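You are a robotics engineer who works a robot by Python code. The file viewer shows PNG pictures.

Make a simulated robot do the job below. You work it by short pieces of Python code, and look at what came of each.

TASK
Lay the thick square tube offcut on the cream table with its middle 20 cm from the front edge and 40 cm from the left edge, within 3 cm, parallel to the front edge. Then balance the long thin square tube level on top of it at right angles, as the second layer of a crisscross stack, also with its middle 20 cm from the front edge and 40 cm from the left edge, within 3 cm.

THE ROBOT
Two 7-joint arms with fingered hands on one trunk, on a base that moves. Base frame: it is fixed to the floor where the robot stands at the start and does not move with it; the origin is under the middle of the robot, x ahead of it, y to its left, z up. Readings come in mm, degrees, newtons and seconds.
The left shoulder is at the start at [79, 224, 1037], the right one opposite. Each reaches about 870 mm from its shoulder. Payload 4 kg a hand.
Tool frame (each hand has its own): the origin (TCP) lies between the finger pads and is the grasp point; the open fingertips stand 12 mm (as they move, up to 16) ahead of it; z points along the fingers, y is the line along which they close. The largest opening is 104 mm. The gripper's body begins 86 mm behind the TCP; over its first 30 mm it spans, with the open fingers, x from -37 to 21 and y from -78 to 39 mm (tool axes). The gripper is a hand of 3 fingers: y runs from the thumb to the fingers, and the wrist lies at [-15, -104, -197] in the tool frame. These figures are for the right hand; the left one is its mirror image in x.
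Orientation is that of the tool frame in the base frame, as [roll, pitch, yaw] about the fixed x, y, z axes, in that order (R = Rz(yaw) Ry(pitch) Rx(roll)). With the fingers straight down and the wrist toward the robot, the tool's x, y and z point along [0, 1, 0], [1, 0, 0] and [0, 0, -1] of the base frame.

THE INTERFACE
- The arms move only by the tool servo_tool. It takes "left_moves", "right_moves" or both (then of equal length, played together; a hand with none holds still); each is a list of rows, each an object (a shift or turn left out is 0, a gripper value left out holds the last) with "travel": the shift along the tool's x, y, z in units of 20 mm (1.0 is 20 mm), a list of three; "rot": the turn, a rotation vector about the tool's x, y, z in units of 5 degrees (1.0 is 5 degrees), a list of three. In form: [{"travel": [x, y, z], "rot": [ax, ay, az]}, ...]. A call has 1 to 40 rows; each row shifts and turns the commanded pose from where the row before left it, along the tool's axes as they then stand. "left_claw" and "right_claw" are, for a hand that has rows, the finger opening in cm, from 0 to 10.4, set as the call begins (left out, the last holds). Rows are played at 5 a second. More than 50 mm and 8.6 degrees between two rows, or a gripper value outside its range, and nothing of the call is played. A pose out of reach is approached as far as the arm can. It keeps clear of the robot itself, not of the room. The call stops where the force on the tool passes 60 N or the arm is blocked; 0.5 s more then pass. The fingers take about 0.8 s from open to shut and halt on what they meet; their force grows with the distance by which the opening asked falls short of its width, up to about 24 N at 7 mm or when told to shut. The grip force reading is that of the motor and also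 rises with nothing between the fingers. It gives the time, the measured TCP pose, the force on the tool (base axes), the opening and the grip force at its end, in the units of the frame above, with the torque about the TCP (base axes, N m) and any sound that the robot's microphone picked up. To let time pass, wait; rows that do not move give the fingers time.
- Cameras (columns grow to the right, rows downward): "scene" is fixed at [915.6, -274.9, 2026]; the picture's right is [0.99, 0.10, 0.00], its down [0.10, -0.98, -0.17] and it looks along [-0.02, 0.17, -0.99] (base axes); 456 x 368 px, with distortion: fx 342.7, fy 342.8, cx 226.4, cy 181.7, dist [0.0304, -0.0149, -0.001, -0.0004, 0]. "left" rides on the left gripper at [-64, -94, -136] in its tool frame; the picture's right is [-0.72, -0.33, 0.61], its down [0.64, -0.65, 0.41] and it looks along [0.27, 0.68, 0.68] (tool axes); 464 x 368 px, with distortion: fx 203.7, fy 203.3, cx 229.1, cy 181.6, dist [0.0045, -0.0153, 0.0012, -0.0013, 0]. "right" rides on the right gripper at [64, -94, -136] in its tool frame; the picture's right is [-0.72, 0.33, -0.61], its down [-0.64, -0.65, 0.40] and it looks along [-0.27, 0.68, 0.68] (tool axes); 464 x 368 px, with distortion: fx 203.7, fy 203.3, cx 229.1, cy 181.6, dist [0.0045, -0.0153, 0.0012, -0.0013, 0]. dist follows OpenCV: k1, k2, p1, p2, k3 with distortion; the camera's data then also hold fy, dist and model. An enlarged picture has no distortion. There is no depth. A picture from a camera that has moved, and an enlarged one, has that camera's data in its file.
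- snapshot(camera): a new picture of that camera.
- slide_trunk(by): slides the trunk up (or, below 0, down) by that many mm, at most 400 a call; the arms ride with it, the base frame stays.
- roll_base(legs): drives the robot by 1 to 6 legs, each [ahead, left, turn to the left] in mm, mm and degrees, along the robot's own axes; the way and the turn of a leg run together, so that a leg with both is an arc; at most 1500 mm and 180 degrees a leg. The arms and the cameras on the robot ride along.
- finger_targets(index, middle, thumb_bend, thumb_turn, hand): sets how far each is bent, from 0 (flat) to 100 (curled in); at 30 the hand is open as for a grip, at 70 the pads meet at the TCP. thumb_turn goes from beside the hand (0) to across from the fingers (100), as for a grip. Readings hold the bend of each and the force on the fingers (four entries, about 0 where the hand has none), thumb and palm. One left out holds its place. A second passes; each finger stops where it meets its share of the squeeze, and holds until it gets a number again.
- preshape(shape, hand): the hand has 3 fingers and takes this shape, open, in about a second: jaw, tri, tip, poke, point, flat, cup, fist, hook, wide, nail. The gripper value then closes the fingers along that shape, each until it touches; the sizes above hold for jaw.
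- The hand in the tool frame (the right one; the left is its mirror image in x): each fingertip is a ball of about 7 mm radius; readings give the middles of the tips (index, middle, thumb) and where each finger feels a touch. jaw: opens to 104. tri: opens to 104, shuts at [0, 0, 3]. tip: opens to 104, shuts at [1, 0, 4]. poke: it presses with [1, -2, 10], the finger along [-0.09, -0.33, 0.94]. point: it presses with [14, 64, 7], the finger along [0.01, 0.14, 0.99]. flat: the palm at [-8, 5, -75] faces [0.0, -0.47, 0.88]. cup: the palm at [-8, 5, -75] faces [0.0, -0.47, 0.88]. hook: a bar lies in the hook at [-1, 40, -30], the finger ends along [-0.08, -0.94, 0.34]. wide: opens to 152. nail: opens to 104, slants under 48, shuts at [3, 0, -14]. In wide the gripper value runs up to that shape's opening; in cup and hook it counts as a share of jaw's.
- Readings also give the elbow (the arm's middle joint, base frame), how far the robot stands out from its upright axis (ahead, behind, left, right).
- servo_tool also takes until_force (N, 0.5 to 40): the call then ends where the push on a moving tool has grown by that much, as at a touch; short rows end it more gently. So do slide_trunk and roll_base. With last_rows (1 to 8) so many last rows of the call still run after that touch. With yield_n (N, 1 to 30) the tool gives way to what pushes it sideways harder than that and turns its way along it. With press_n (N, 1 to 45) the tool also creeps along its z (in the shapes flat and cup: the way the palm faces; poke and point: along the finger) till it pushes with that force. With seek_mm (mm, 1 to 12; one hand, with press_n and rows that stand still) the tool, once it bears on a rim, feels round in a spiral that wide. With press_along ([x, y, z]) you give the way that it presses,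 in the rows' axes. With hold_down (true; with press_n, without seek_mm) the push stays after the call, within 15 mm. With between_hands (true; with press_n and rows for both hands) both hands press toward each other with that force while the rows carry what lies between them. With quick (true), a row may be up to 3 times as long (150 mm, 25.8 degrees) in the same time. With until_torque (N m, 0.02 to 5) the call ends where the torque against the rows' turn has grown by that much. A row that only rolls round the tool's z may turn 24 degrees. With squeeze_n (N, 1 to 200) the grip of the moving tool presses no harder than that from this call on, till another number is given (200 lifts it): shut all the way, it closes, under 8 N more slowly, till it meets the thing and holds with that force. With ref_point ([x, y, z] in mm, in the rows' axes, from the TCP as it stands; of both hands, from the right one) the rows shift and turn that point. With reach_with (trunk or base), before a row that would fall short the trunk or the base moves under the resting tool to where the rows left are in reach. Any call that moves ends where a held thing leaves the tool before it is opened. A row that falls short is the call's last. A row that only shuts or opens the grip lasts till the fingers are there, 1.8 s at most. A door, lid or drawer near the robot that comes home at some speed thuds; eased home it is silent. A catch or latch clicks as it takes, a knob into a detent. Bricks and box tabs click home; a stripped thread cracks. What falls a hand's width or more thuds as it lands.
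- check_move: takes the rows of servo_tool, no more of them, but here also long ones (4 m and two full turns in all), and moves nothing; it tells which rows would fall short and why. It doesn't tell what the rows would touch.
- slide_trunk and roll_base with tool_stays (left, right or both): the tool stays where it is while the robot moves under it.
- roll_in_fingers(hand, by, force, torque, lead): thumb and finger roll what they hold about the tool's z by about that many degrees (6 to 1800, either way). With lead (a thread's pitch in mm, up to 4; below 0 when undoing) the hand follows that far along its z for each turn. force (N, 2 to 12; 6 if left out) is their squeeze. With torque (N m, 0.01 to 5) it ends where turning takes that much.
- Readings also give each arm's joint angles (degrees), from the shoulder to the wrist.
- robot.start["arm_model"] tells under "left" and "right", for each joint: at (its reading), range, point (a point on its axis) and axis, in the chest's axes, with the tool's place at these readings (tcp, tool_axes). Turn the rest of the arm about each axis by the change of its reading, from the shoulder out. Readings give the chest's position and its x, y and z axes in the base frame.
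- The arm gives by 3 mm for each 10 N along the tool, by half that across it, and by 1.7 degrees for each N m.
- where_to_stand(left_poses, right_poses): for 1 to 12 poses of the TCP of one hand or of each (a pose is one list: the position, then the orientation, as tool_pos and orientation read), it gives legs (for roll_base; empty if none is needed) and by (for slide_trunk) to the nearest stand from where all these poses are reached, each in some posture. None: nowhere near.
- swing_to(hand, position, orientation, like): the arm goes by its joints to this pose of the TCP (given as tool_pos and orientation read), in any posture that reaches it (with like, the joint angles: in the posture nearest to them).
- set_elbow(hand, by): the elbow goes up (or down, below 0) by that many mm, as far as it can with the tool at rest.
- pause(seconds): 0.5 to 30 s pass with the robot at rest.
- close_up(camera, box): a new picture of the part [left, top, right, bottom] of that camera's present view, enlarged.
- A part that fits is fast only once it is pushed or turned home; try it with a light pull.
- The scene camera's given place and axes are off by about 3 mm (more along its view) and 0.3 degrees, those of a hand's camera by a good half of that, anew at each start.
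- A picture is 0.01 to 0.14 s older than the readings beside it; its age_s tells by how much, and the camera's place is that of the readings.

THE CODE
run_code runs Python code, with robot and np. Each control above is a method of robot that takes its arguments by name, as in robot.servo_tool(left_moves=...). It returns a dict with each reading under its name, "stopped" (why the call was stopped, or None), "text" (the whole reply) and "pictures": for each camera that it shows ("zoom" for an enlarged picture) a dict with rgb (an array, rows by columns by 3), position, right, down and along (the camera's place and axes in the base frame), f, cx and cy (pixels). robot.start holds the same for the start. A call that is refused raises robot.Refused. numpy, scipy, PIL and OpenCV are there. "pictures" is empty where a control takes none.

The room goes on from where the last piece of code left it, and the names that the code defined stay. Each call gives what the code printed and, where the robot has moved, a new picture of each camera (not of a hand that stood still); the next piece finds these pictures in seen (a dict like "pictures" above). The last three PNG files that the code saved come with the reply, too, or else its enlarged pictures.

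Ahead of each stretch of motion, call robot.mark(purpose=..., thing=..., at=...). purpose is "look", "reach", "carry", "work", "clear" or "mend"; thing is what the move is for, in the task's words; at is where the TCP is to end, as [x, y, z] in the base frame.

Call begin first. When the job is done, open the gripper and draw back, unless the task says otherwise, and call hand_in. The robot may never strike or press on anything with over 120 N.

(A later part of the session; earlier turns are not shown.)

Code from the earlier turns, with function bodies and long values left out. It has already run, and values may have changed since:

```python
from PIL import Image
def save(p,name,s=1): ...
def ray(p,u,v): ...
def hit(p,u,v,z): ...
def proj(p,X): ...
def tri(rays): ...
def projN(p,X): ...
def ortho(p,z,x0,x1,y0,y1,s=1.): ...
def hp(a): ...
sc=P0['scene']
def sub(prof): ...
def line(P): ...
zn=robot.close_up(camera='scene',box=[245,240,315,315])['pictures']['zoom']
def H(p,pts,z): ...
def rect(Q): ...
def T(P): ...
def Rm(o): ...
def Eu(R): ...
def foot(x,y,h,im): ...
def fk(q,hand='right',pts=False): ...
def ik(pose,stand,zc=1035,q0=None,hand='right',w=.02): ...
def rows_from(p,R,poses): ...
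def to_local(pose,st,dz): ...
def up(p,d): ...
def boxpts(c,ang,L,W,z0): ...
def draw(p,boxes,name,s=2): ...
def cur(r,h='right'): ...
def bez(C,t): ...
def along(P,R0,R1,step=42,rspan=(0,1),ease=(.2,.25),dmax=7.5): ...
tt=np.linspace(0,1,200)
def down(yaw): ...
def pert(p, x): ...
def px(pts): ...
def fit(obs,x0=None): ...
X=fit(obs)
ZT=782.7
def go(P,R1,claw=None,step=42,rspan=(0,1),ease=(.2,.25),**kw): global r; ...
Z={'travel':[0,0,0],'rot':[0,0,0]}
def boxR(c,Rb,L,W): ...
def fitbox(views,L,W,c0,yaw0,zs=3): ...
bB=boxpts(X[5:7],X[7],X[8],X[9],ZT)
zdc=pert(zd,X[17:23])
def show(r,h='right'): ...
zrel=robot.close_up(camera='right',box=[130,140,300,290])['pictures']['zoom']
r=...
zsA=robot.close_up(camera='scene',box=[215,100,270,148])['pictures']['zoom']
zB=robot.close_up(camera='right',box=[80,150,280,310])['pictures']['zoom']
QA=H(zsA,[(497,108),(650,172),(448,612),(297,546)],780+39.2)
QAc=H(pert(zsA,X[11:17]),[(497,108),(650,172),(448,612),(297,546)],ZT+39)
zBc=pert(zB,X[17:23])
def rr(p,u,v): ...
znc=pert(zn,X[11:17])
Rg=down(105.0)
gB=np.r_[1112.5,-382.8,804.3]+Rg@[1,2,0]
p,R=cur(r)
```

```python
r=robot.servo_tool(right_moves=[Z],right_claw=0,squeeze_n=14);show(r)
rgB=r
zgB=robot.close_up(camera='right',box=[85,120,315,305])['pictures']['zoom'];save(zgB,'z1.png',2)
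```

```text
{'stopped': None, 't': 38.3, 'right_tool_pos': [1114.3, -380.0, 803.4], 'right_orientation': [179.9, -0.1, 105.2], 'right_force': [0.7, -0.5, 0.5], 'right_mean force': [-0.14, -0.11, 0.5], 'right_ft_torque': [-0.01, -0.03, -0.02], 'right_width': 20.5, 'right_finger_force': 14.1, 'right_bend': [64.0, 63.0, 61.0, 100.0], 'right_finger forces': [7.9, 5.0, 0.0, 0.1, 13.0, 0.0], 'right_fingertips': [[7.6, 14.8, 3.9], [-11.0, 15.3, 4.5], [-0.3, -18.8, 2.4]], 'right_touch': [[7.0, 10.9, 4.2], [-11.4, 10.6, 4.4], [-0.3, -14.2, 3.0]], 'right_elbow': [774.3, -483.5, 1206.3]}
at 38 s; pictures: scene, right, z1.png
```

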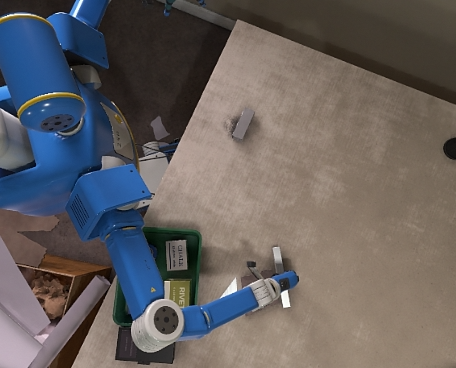

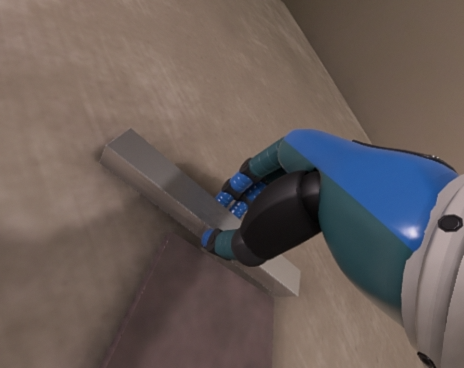

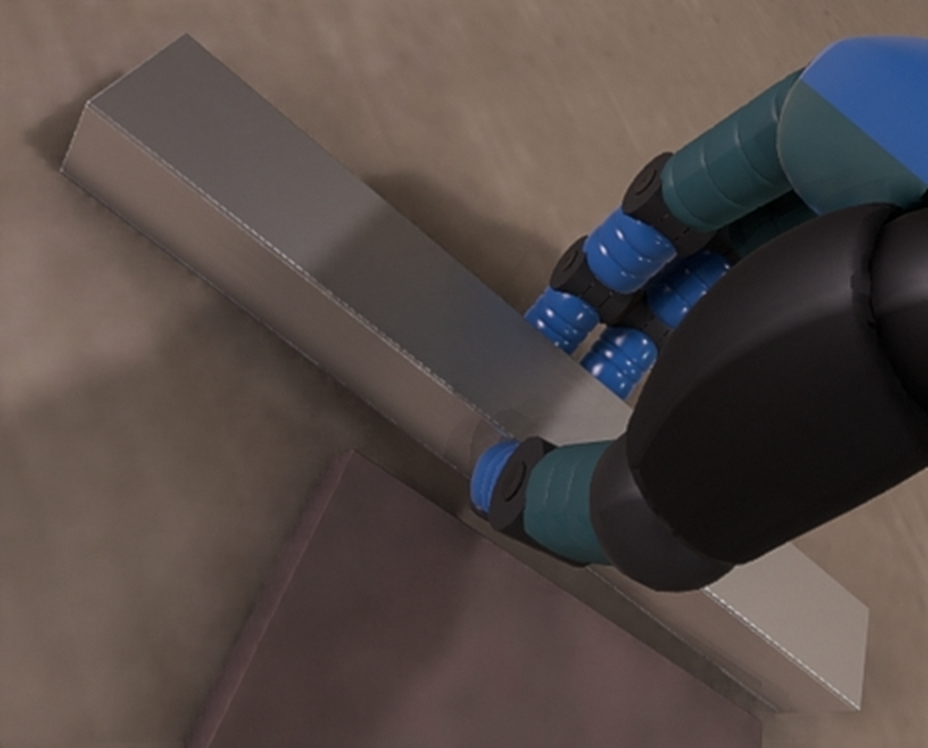

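```python
xb=fitbox([(pert(zgB,X[17:23]),[4,5,0,7,6,3],px([(87,103),(187,33),(61,170),(860,710),(869,608),(777,713)]))],202.3,23.8,[1113,-382,795],104.9,zs=5)
robot.mark(purpose='carry',thing='long thin square tube',at=[933,152,843])
r=robot.servo_tool(right_moves=[{'travel':[0,0,-.25]},{'travel':[0,0,-.5]},{'travel':[0,0,-.5]},Z,Z]);show(r)
rgB2=r
zgB2=robot.close_up(camera='right',box=[85,120,315,305])['pictures']['zoom'];save(zgB2,'z1.png',2)
```

```text
box [1113.1 -381.7  795.3   -0.2   -0.9  105.3] cost 3.13
{'stopped': None, 't': 39.4, 'right_tool_pos': [1117.0, -380.9, 827.3], 'right_orientation': [179.9, -0.2, 105.3], 'right_force': [-0.3, 0.0, -1.4], 'right_mean force': [-0.02, 0.07, -1.64], 'right_ft_torque': [-0.03, -0.02, -0.02], 'right_width': 20.5, 'right_finger_force': 13.7, 'right_bend': [64.0, 63.0, 61.0, 100.0], 'right_finger forces': [7.8, 4.8, 0.0, 0.1, 12.6, 0.0], 'right_fingertips': [[7.6, 14.8, 3.9], [-11.0, 15.3, 4.5], [-0.3, -18.8, 2.4]], 'right_touch': [[6.7, 11.2, 3.8], [-10.5, 10.9, 4.4], [0.5, -13.9, 3.2]], 'right_elbow': [763.3, -487.7, 1216.6]}
at 39 s; pictures: scene, right, z1.png
```

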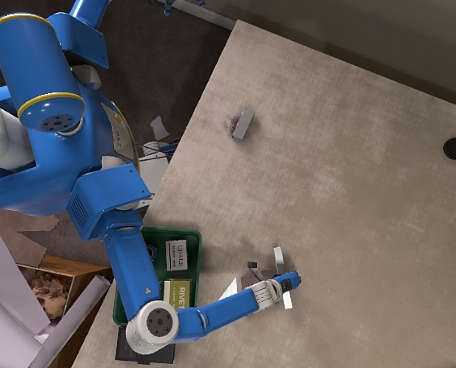

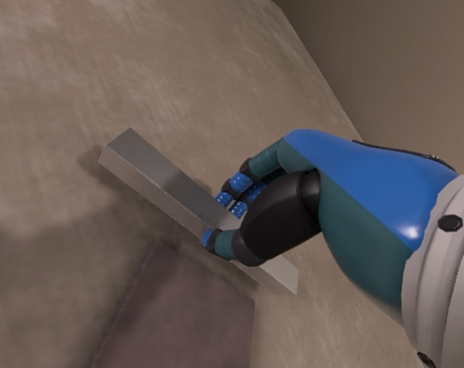

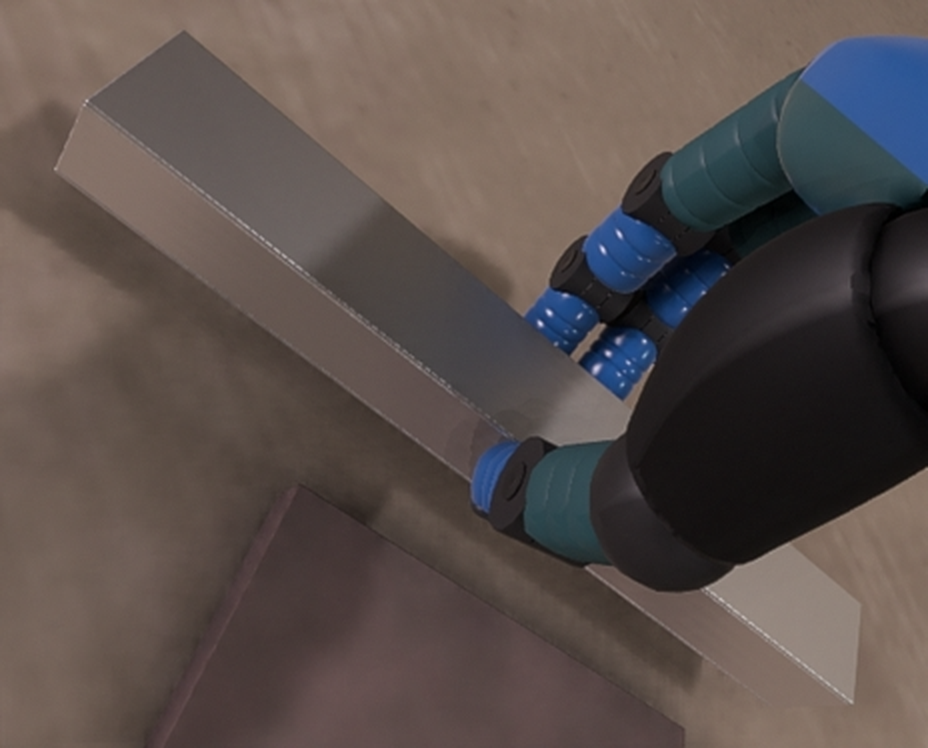

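```python
xb2=fitbox([(pert(zgB2,X[17:23]),[4,5,0,7,6],px([(84,102),(184,31),(55,169),(853,703),(861,603)]))],202.3,23.8,[1115,-382,819],104.9,zs=5)
p,R=cur(r);p0,R0=cur(rgB)
print('in hand before',R0.T@(xb[:3]-p0),'now',R.T@(xb2[:3]-p))
offB=R.T@(xb2[:3]-p);dyawB=xb2[5]-r['right_orientation'][2];print(dyawB)
cA=np.array([932.7,150.9]);RTB=down(162.1-dyawB)
pTB_=np.r_[cA,ZT+39+12.3]-RTB@offB;hTB=pTB_+[0,0,13];print(pTB_)
Pc=bez([p,p+[-15,60,25],hTB+[45,-190,22],hTB+[10,-40,22],hTB],tt)
poses=along(Pc,R,RTB,step=34,rspan=(.05,.88),ease=(.25,.25));rows=rows_from(p,R,poses)
print(np.array([np.r_[q,Eu(Q)[2]] for q,Q in poses]));print(robot.check_move(right_moves=rows)['text'])
```

```text
box [1115.1 -381.   820.    -0.2   -2.   106.3] cost 1.61
in hand before [-1.4 -1.6  8.1] now [ 0.4 -1.9  7.3]
1.0146364540866557
[933.7 152.5 841.3]
[[1114.9 -373.4  830.   105.3]
 [1110.6 -360.   833.8  105.3]
 [1103.8 -340.7  838.   107.1]
 [1094.5 -315.6  842.5  110.3]
 [1083.1 -285.5  847.   114.1]
 [1071.5 -254.8  851.   118.1]
 [1059.8 -224.1  854.4  122. ]
 [1048.1 -193.3  857.5  125.9]
 [1036.6 -162.4  860.2  129.8]
 [1025.1 -131.5  862.6  133.7]
 [1013.8 -100.5  864.7  137.6]
 [1002.7  -69.4  866.4  141.5]
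 [ 991.7  -38.2  867.7  145.4]
 [ 981.1   -6.9  868.6  149.3]
 [ 970.7   24.5  869.   153.2]
 [ 960.7   56.   868.6  157.1]
 [ 951.4   86.9  867.1  160.9]
 [ 944.   112.6  864.6  161.1]
 [ 938.8  132.2  861.3  161.1]
 [ 935.4  145.5  857.4  161.1]
 [ 933.7  152.5  854.3  161.1]]
every row is in reach
right fingertips at the last pose, as now bent (base frame): [[931.0, 171.0, 848.0], [948.0, 166.0, 848.0], [926.0, 136.0, 849.0]]
at 39 s; pictures: scene
```

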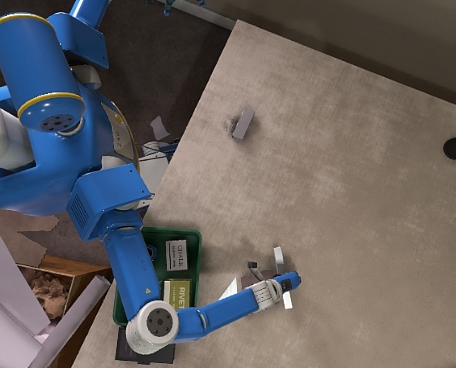

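```python
robot.mark(purpose='carry',thing='long thin square tube',at=pTB_.round(0).tolist())
r=robot.servo_tool(right_moves=rows);show(r)
zgB3=robot.close_up(camera='right',box=[85,120,315,305])['pictures']['zoom'];save(zgB3,'z1.png',2)
zsB=robot.close_up(camera='scene',box=[200,85,290,160])['pictures']['zoom'];save(zsB,'z2.png',2)
```

```text
{'stopped': None, 't': 44.6, 'right_tool_pos': [931.0, 154.6, 853.4], 'right_orientation': [-179.8, -0.1, 160.9], 'right_force': [0.3, 0.3, -2.0], 'right_ft_torque': [-0.03, -0.01, 0.02], 'right_width': 20.5, 'right_finger_force': 13.8, 'right_bend': [64.0, 64.0, 61.0, 100.0], 'right_finger forces': [7.8, 4.8, 0.0, 0.1, 12.4, 0.0], 'right_fingertips': [[7.6, 14.8, 3.9], [-11.0, 15.3, 4.5], [0.8, -19.0, 2.8]], 'right_touch': [[6.8, 11.0, 3.8], [-11.4, 11.6, 3.9], [-0.4, -14.4, 2.5]], 'right_elbow': [932.7, -260.6, 1137.2]}
at 45 s; pictures: scene, right, z1.png, z2.png
```

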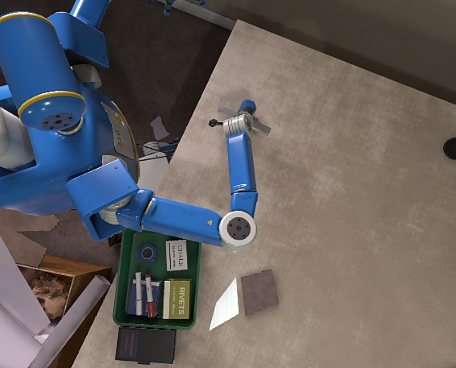

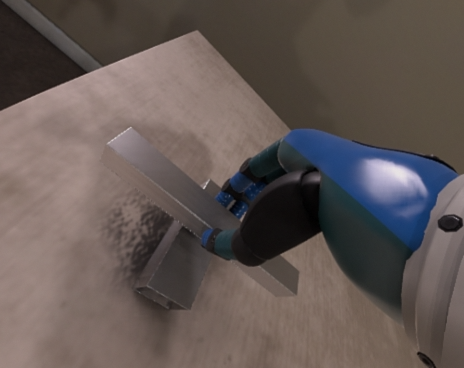

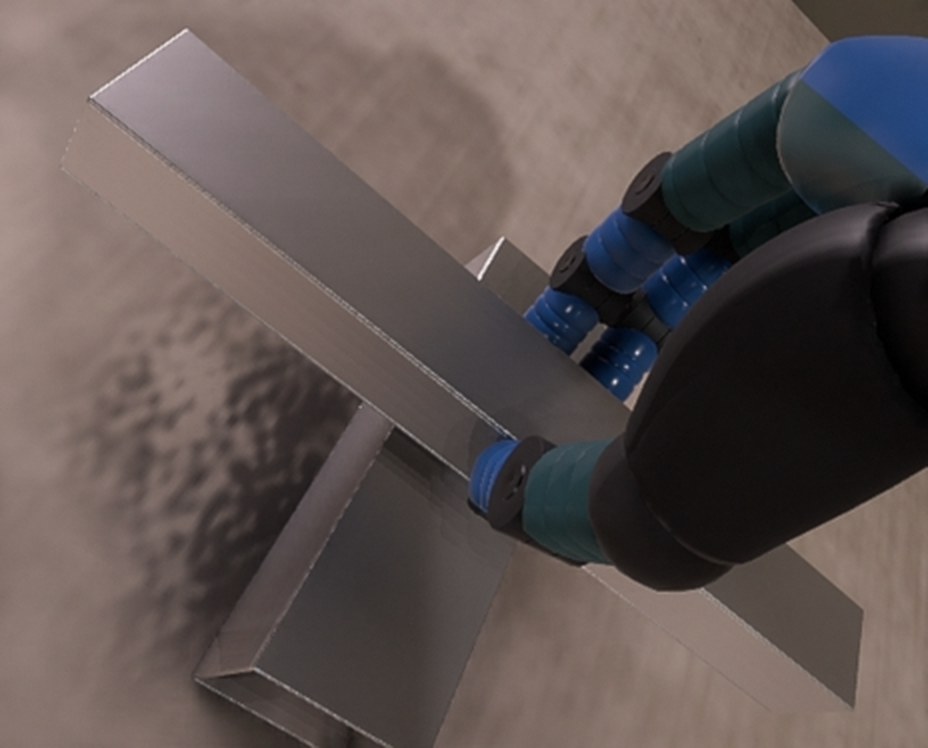

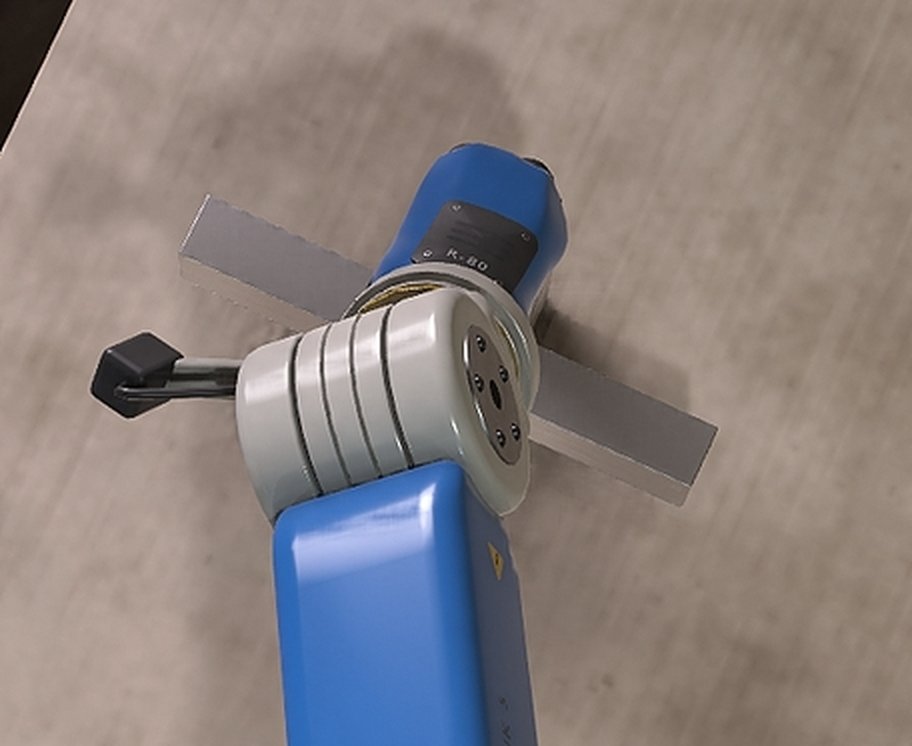

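```python
zc=pert(zgB3,X[17:23]);zsc=pert(zsB,X[11:17])
vh=(zc,[4,5,0,7,6],px([(88,98),(187,28),(61,164),(855,707),(863,610)]))
vs=(zsc,[4,5,6,7,3],px([(180,254),(208,195),(719,427),(690,486),(683,507)]))
for v in([vh],[vs],[vh,vs]): xb3=fitbox(v,202.3,23.8,[931,152,846],162,zs=3)
print('thick top in hand view',H(zc,[(255,668),(502,237)],ZT+39),H(zc,[(193,679)],ZT))
print(boxpts(cA,72.1,118.1,39,ZT)[[7,4,3]])
Q=H(zsB,[(180,254),(208,195),(719,427),(690,486)],858-2.7);rect(Q);print(T(Q.mean(0)))
```

```text
box [929.9 152.3 845.4  -0.5  -1.6 161.2] cost 0.74
box [932.4 151.7 846.   -0.    0.8 160. ] cost 0.79
box [930.6 151.6 845.9   0.1  -2.3 161.6] cost 24.19
thick top in hand view [[893.3 100.9 821.7]
 [929.2 213.3 821.7]] [[893.3 100.8 782.7]]
[[896.  100.7 821.7]
 [932.3 213.1 821.7]
 [896.  100.7 782.7]]
c [934.  157.1 855.3] L 202.2 W 24.6 24.4 ang 160.43
[[ 835.   179.2  855.3]
 [ 842.6  202.6  855.3]
 [1033.5  134.7  855.3]
 [1025.   111.8  855.3]]
[197.8 400.9]
at 45 s; pictures: none, as the robot has not moved
```

```python
r=robot.servo_tool(right_moves=[{'travel':[0,0,.18],'rot':[0,0,-.1]}]*2+[{'travel':[0,0,.08]}]*6,until_force=3);show(r)
zgB4=robot.close_up(camera='right',box=[85,120,315,305])['pictures']['zoom'];save(zgB4,'z1.png',2)
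```

```text
{'stopped': "stopped in row 6 (right hand): the force on the tool changed by as much as was asked; the commanded pose now lies on the row's line, as far along as the tool got", 't': 46.3, 'right_tool_pos': [931.1, 154.4, 843.2], 'right_orientation': [-179.7, -0.1, 161.7], 'right_force': [1.1, -0.4, -0.9], 'right_ft_torque': [0.0, 0.01, -0.01], 'right_width': 20.7, 'right_finger_force': 14.3, 'right_bend': [64.0, 64.0, 61.0, 100.0], 'right_finger forces': [8.2, 5.0, 0.0, 0.1, 13.0, 0.0], 'right_fingertips': [[6.6, 14.9, 3.5], [-10.8, 15.5, 3.8], [0.8, -19.0, 2.8]], 'right_touch': [[6.9, 11.2, 2.2], [-11.1, 10.2, 4.6], [0.7, -14.3, 2.0]], 'right_elbow': [938.4, -260.9, 1129.2]}
at 46 s; pictures: scene, right, z1.png
```

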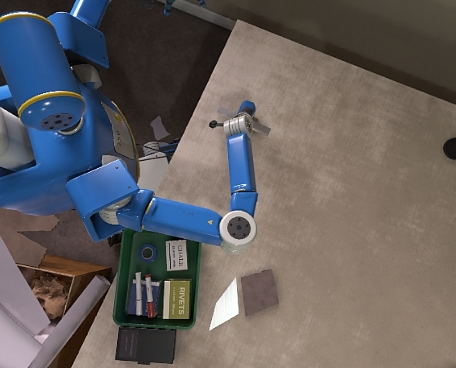

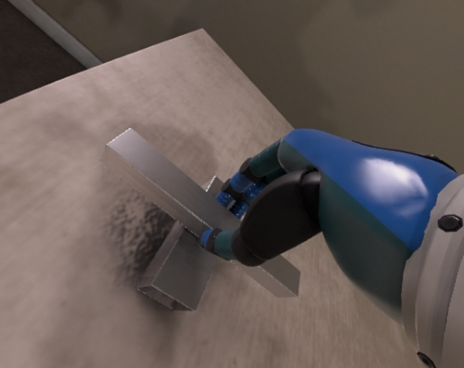

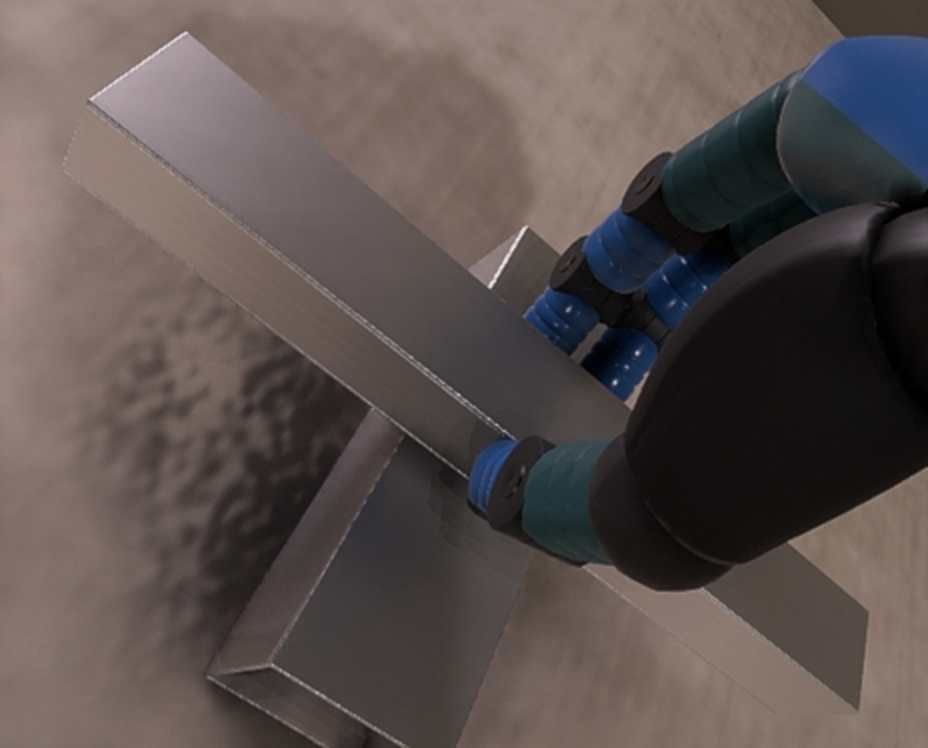

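```python
p,R=cur(r)
end=np.array([900,-40,1000.])
robot.mark(purpose='clear',thing='long thin square tube',at=end.tolist())
r=robot.servo_tool(right_moves=[Z],right_claw=5.6);show(r)
p,R=cur(r)
poses=along(bez([p,p+[0,0,90],p+[0,0,140],end],tt),R,down(150),step=36,rspan=(.35,1),ease=(.3,.3));rows=rows_from(p,R,poses)
ck=robot.check_move(right_moves=rows)['text'];print(ck)
if ck.startswith('every') and r['right_width']>48 and max(r['right_finger forces'])<.5:
    r=robot.servo_tool(right_moves=rows);show(r)
zsF=robot.close_up(camera='scene',box=[200,85,290,160])['pictures']['zoom'];save(zsF,'z1.png',2)
```

```text
{'stopped': None, 't': 47.6, 'right_tool_pos': [930.1, 153.8, 843.2], 'right_orientation': [-179.7, -0.1, 161.7], 'right_force': [0.1, 0.0, 0.3], 'right_mean force': [0.15, -0.11, 0.1], 'right_ft_torque': [0.0, -0.01, 0.02], 'right_width': 53.8, 'right_finger_force': 0.0, 'right_bend': [49.0, 49.0, 50.0, 100.0], 'right_finger forces': [0.0, 0.0, 0.0, 0.0, 0.0, 0.0], 'right_fingertips': [[7.1, 34.7, 4.2], [-11.0, 34.8, 3.7], [0.1, -36.1, 2.2]], 'right_elbow': [934.9, -259.8, 1128.3]}
every row is in reach
right fingertips at the last pose, as now bent (base frame): [[914.0, -6.0, 996.0], [930.0, -14.0, 996.0], [885.0, -71.0, 997.0]]
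{'stopped': None, 't': 50.8, 'right_tool_pos': [902.0, -42.5, 1000.2], 'right_orientation': [-179.8, 0.4, 150.1], 'right_force': [0.7, -0.1, 0.9], 'right_ft_torque': [0.03, 0.01, 0.0], 'right_width': 54.1, 'right_finger_force': 0.1, 'right_bend': [49.0, 49.0, 50.0, 100.0], 'right_finger forces': [0.0, 0.0, 0.1, 0.0, 0.0, 0.1], 'right_fingertips': [[7.1, 34.7, 4.2], [-11.0, 34.8, 3.7], [0.1, -36.1, 2.2]], 'right_elbow': [803.7, -454.6, 1240.6]}
at 51 s; pictures: scene, right, z1.png
```

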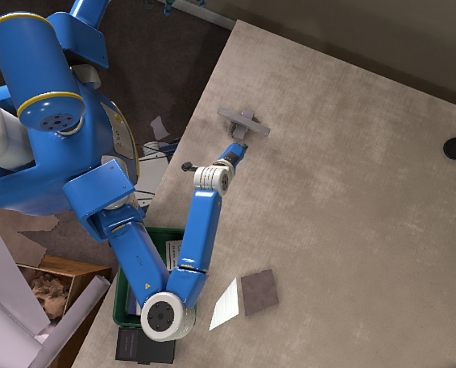

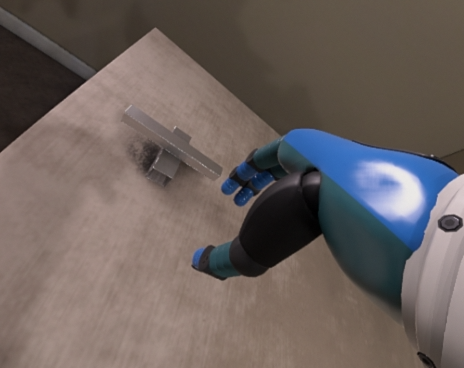

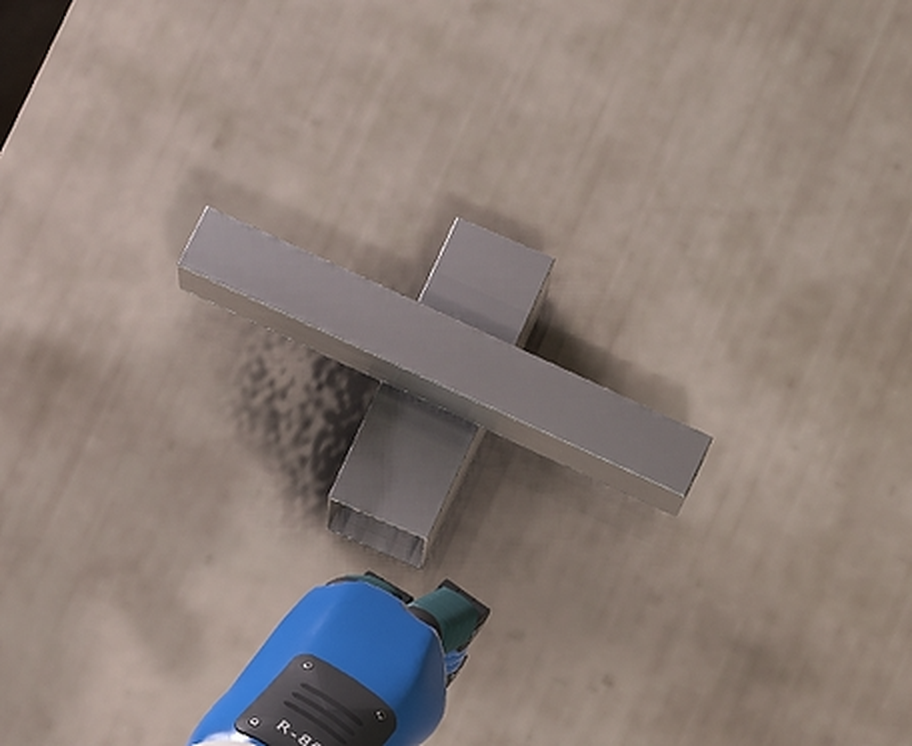

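```python
QA=H(zsF,[(458,218),(555,259),(427,539),(331,498)],780+39.2);rect(QA);print('thick',T(QA.mean(0)))
QB=H(zsF,[(179,265),(207,206),(713,438),(684,498)],780+39.2+24.2);rect(QB);print('thin',T(QB.mean(0)))
zrF=robot.close_up(camera='right',box=[110,90,240,195])['pictures']['zoom'];save(zrF,'z1.png',2)
now=robot.snapshot(camera='scene')['pictures']['scene']
Image.fromarray(np.vstack([sc['rgb'][215:,100:300],now['rgb'][215:,100:300]])).resize((800,1224),Image.LANCZOS).save('z2.png')
```

```text
c [934.3 155.7 819.2] L 118.2 W 39.3 38.4 ang 72.03
[[933.9 218.1 819.2]
 [971.2 205.8 819.2]
 [934.3  93.6 819.2]
 [897.8 105.4 819.2]]
thick [198.5 402.1]
c [933.4 157.1 843.4] L 202.5 W 24.8 25.0 ang 160.18
[[ 834.2  179.6  843.4]
 [ 841.9  203.2  843.4]
 [1032.9  134.5  843.4]
 [1024.4  111.   843.4]]
thin [197.2 401. ]
at 51 s; pictures: z1.png, z2.png
```

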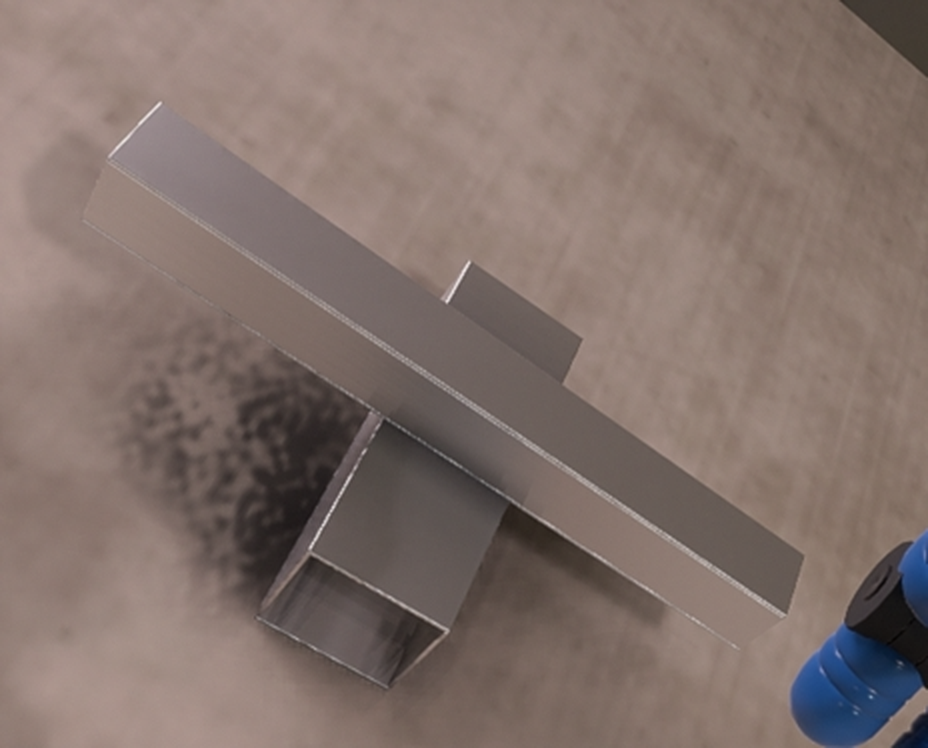

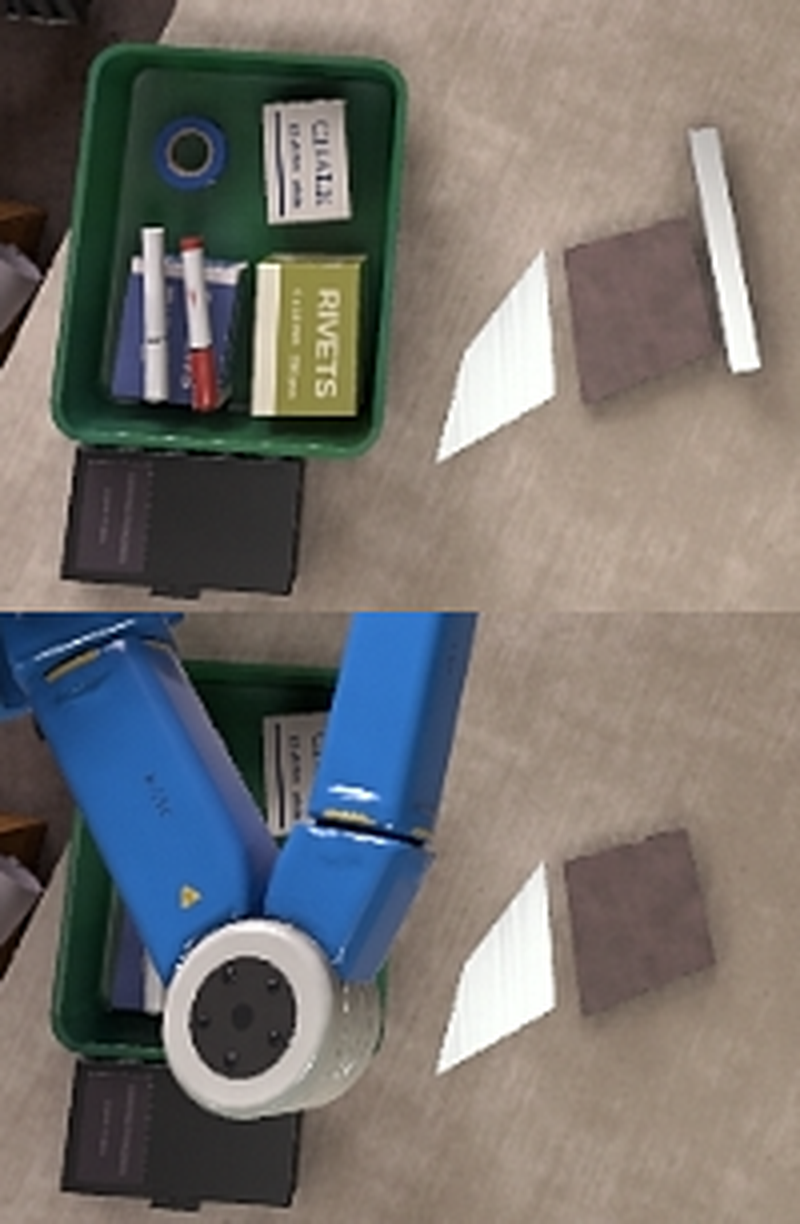

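Request:
hand_in()

```text
Handed in.
```

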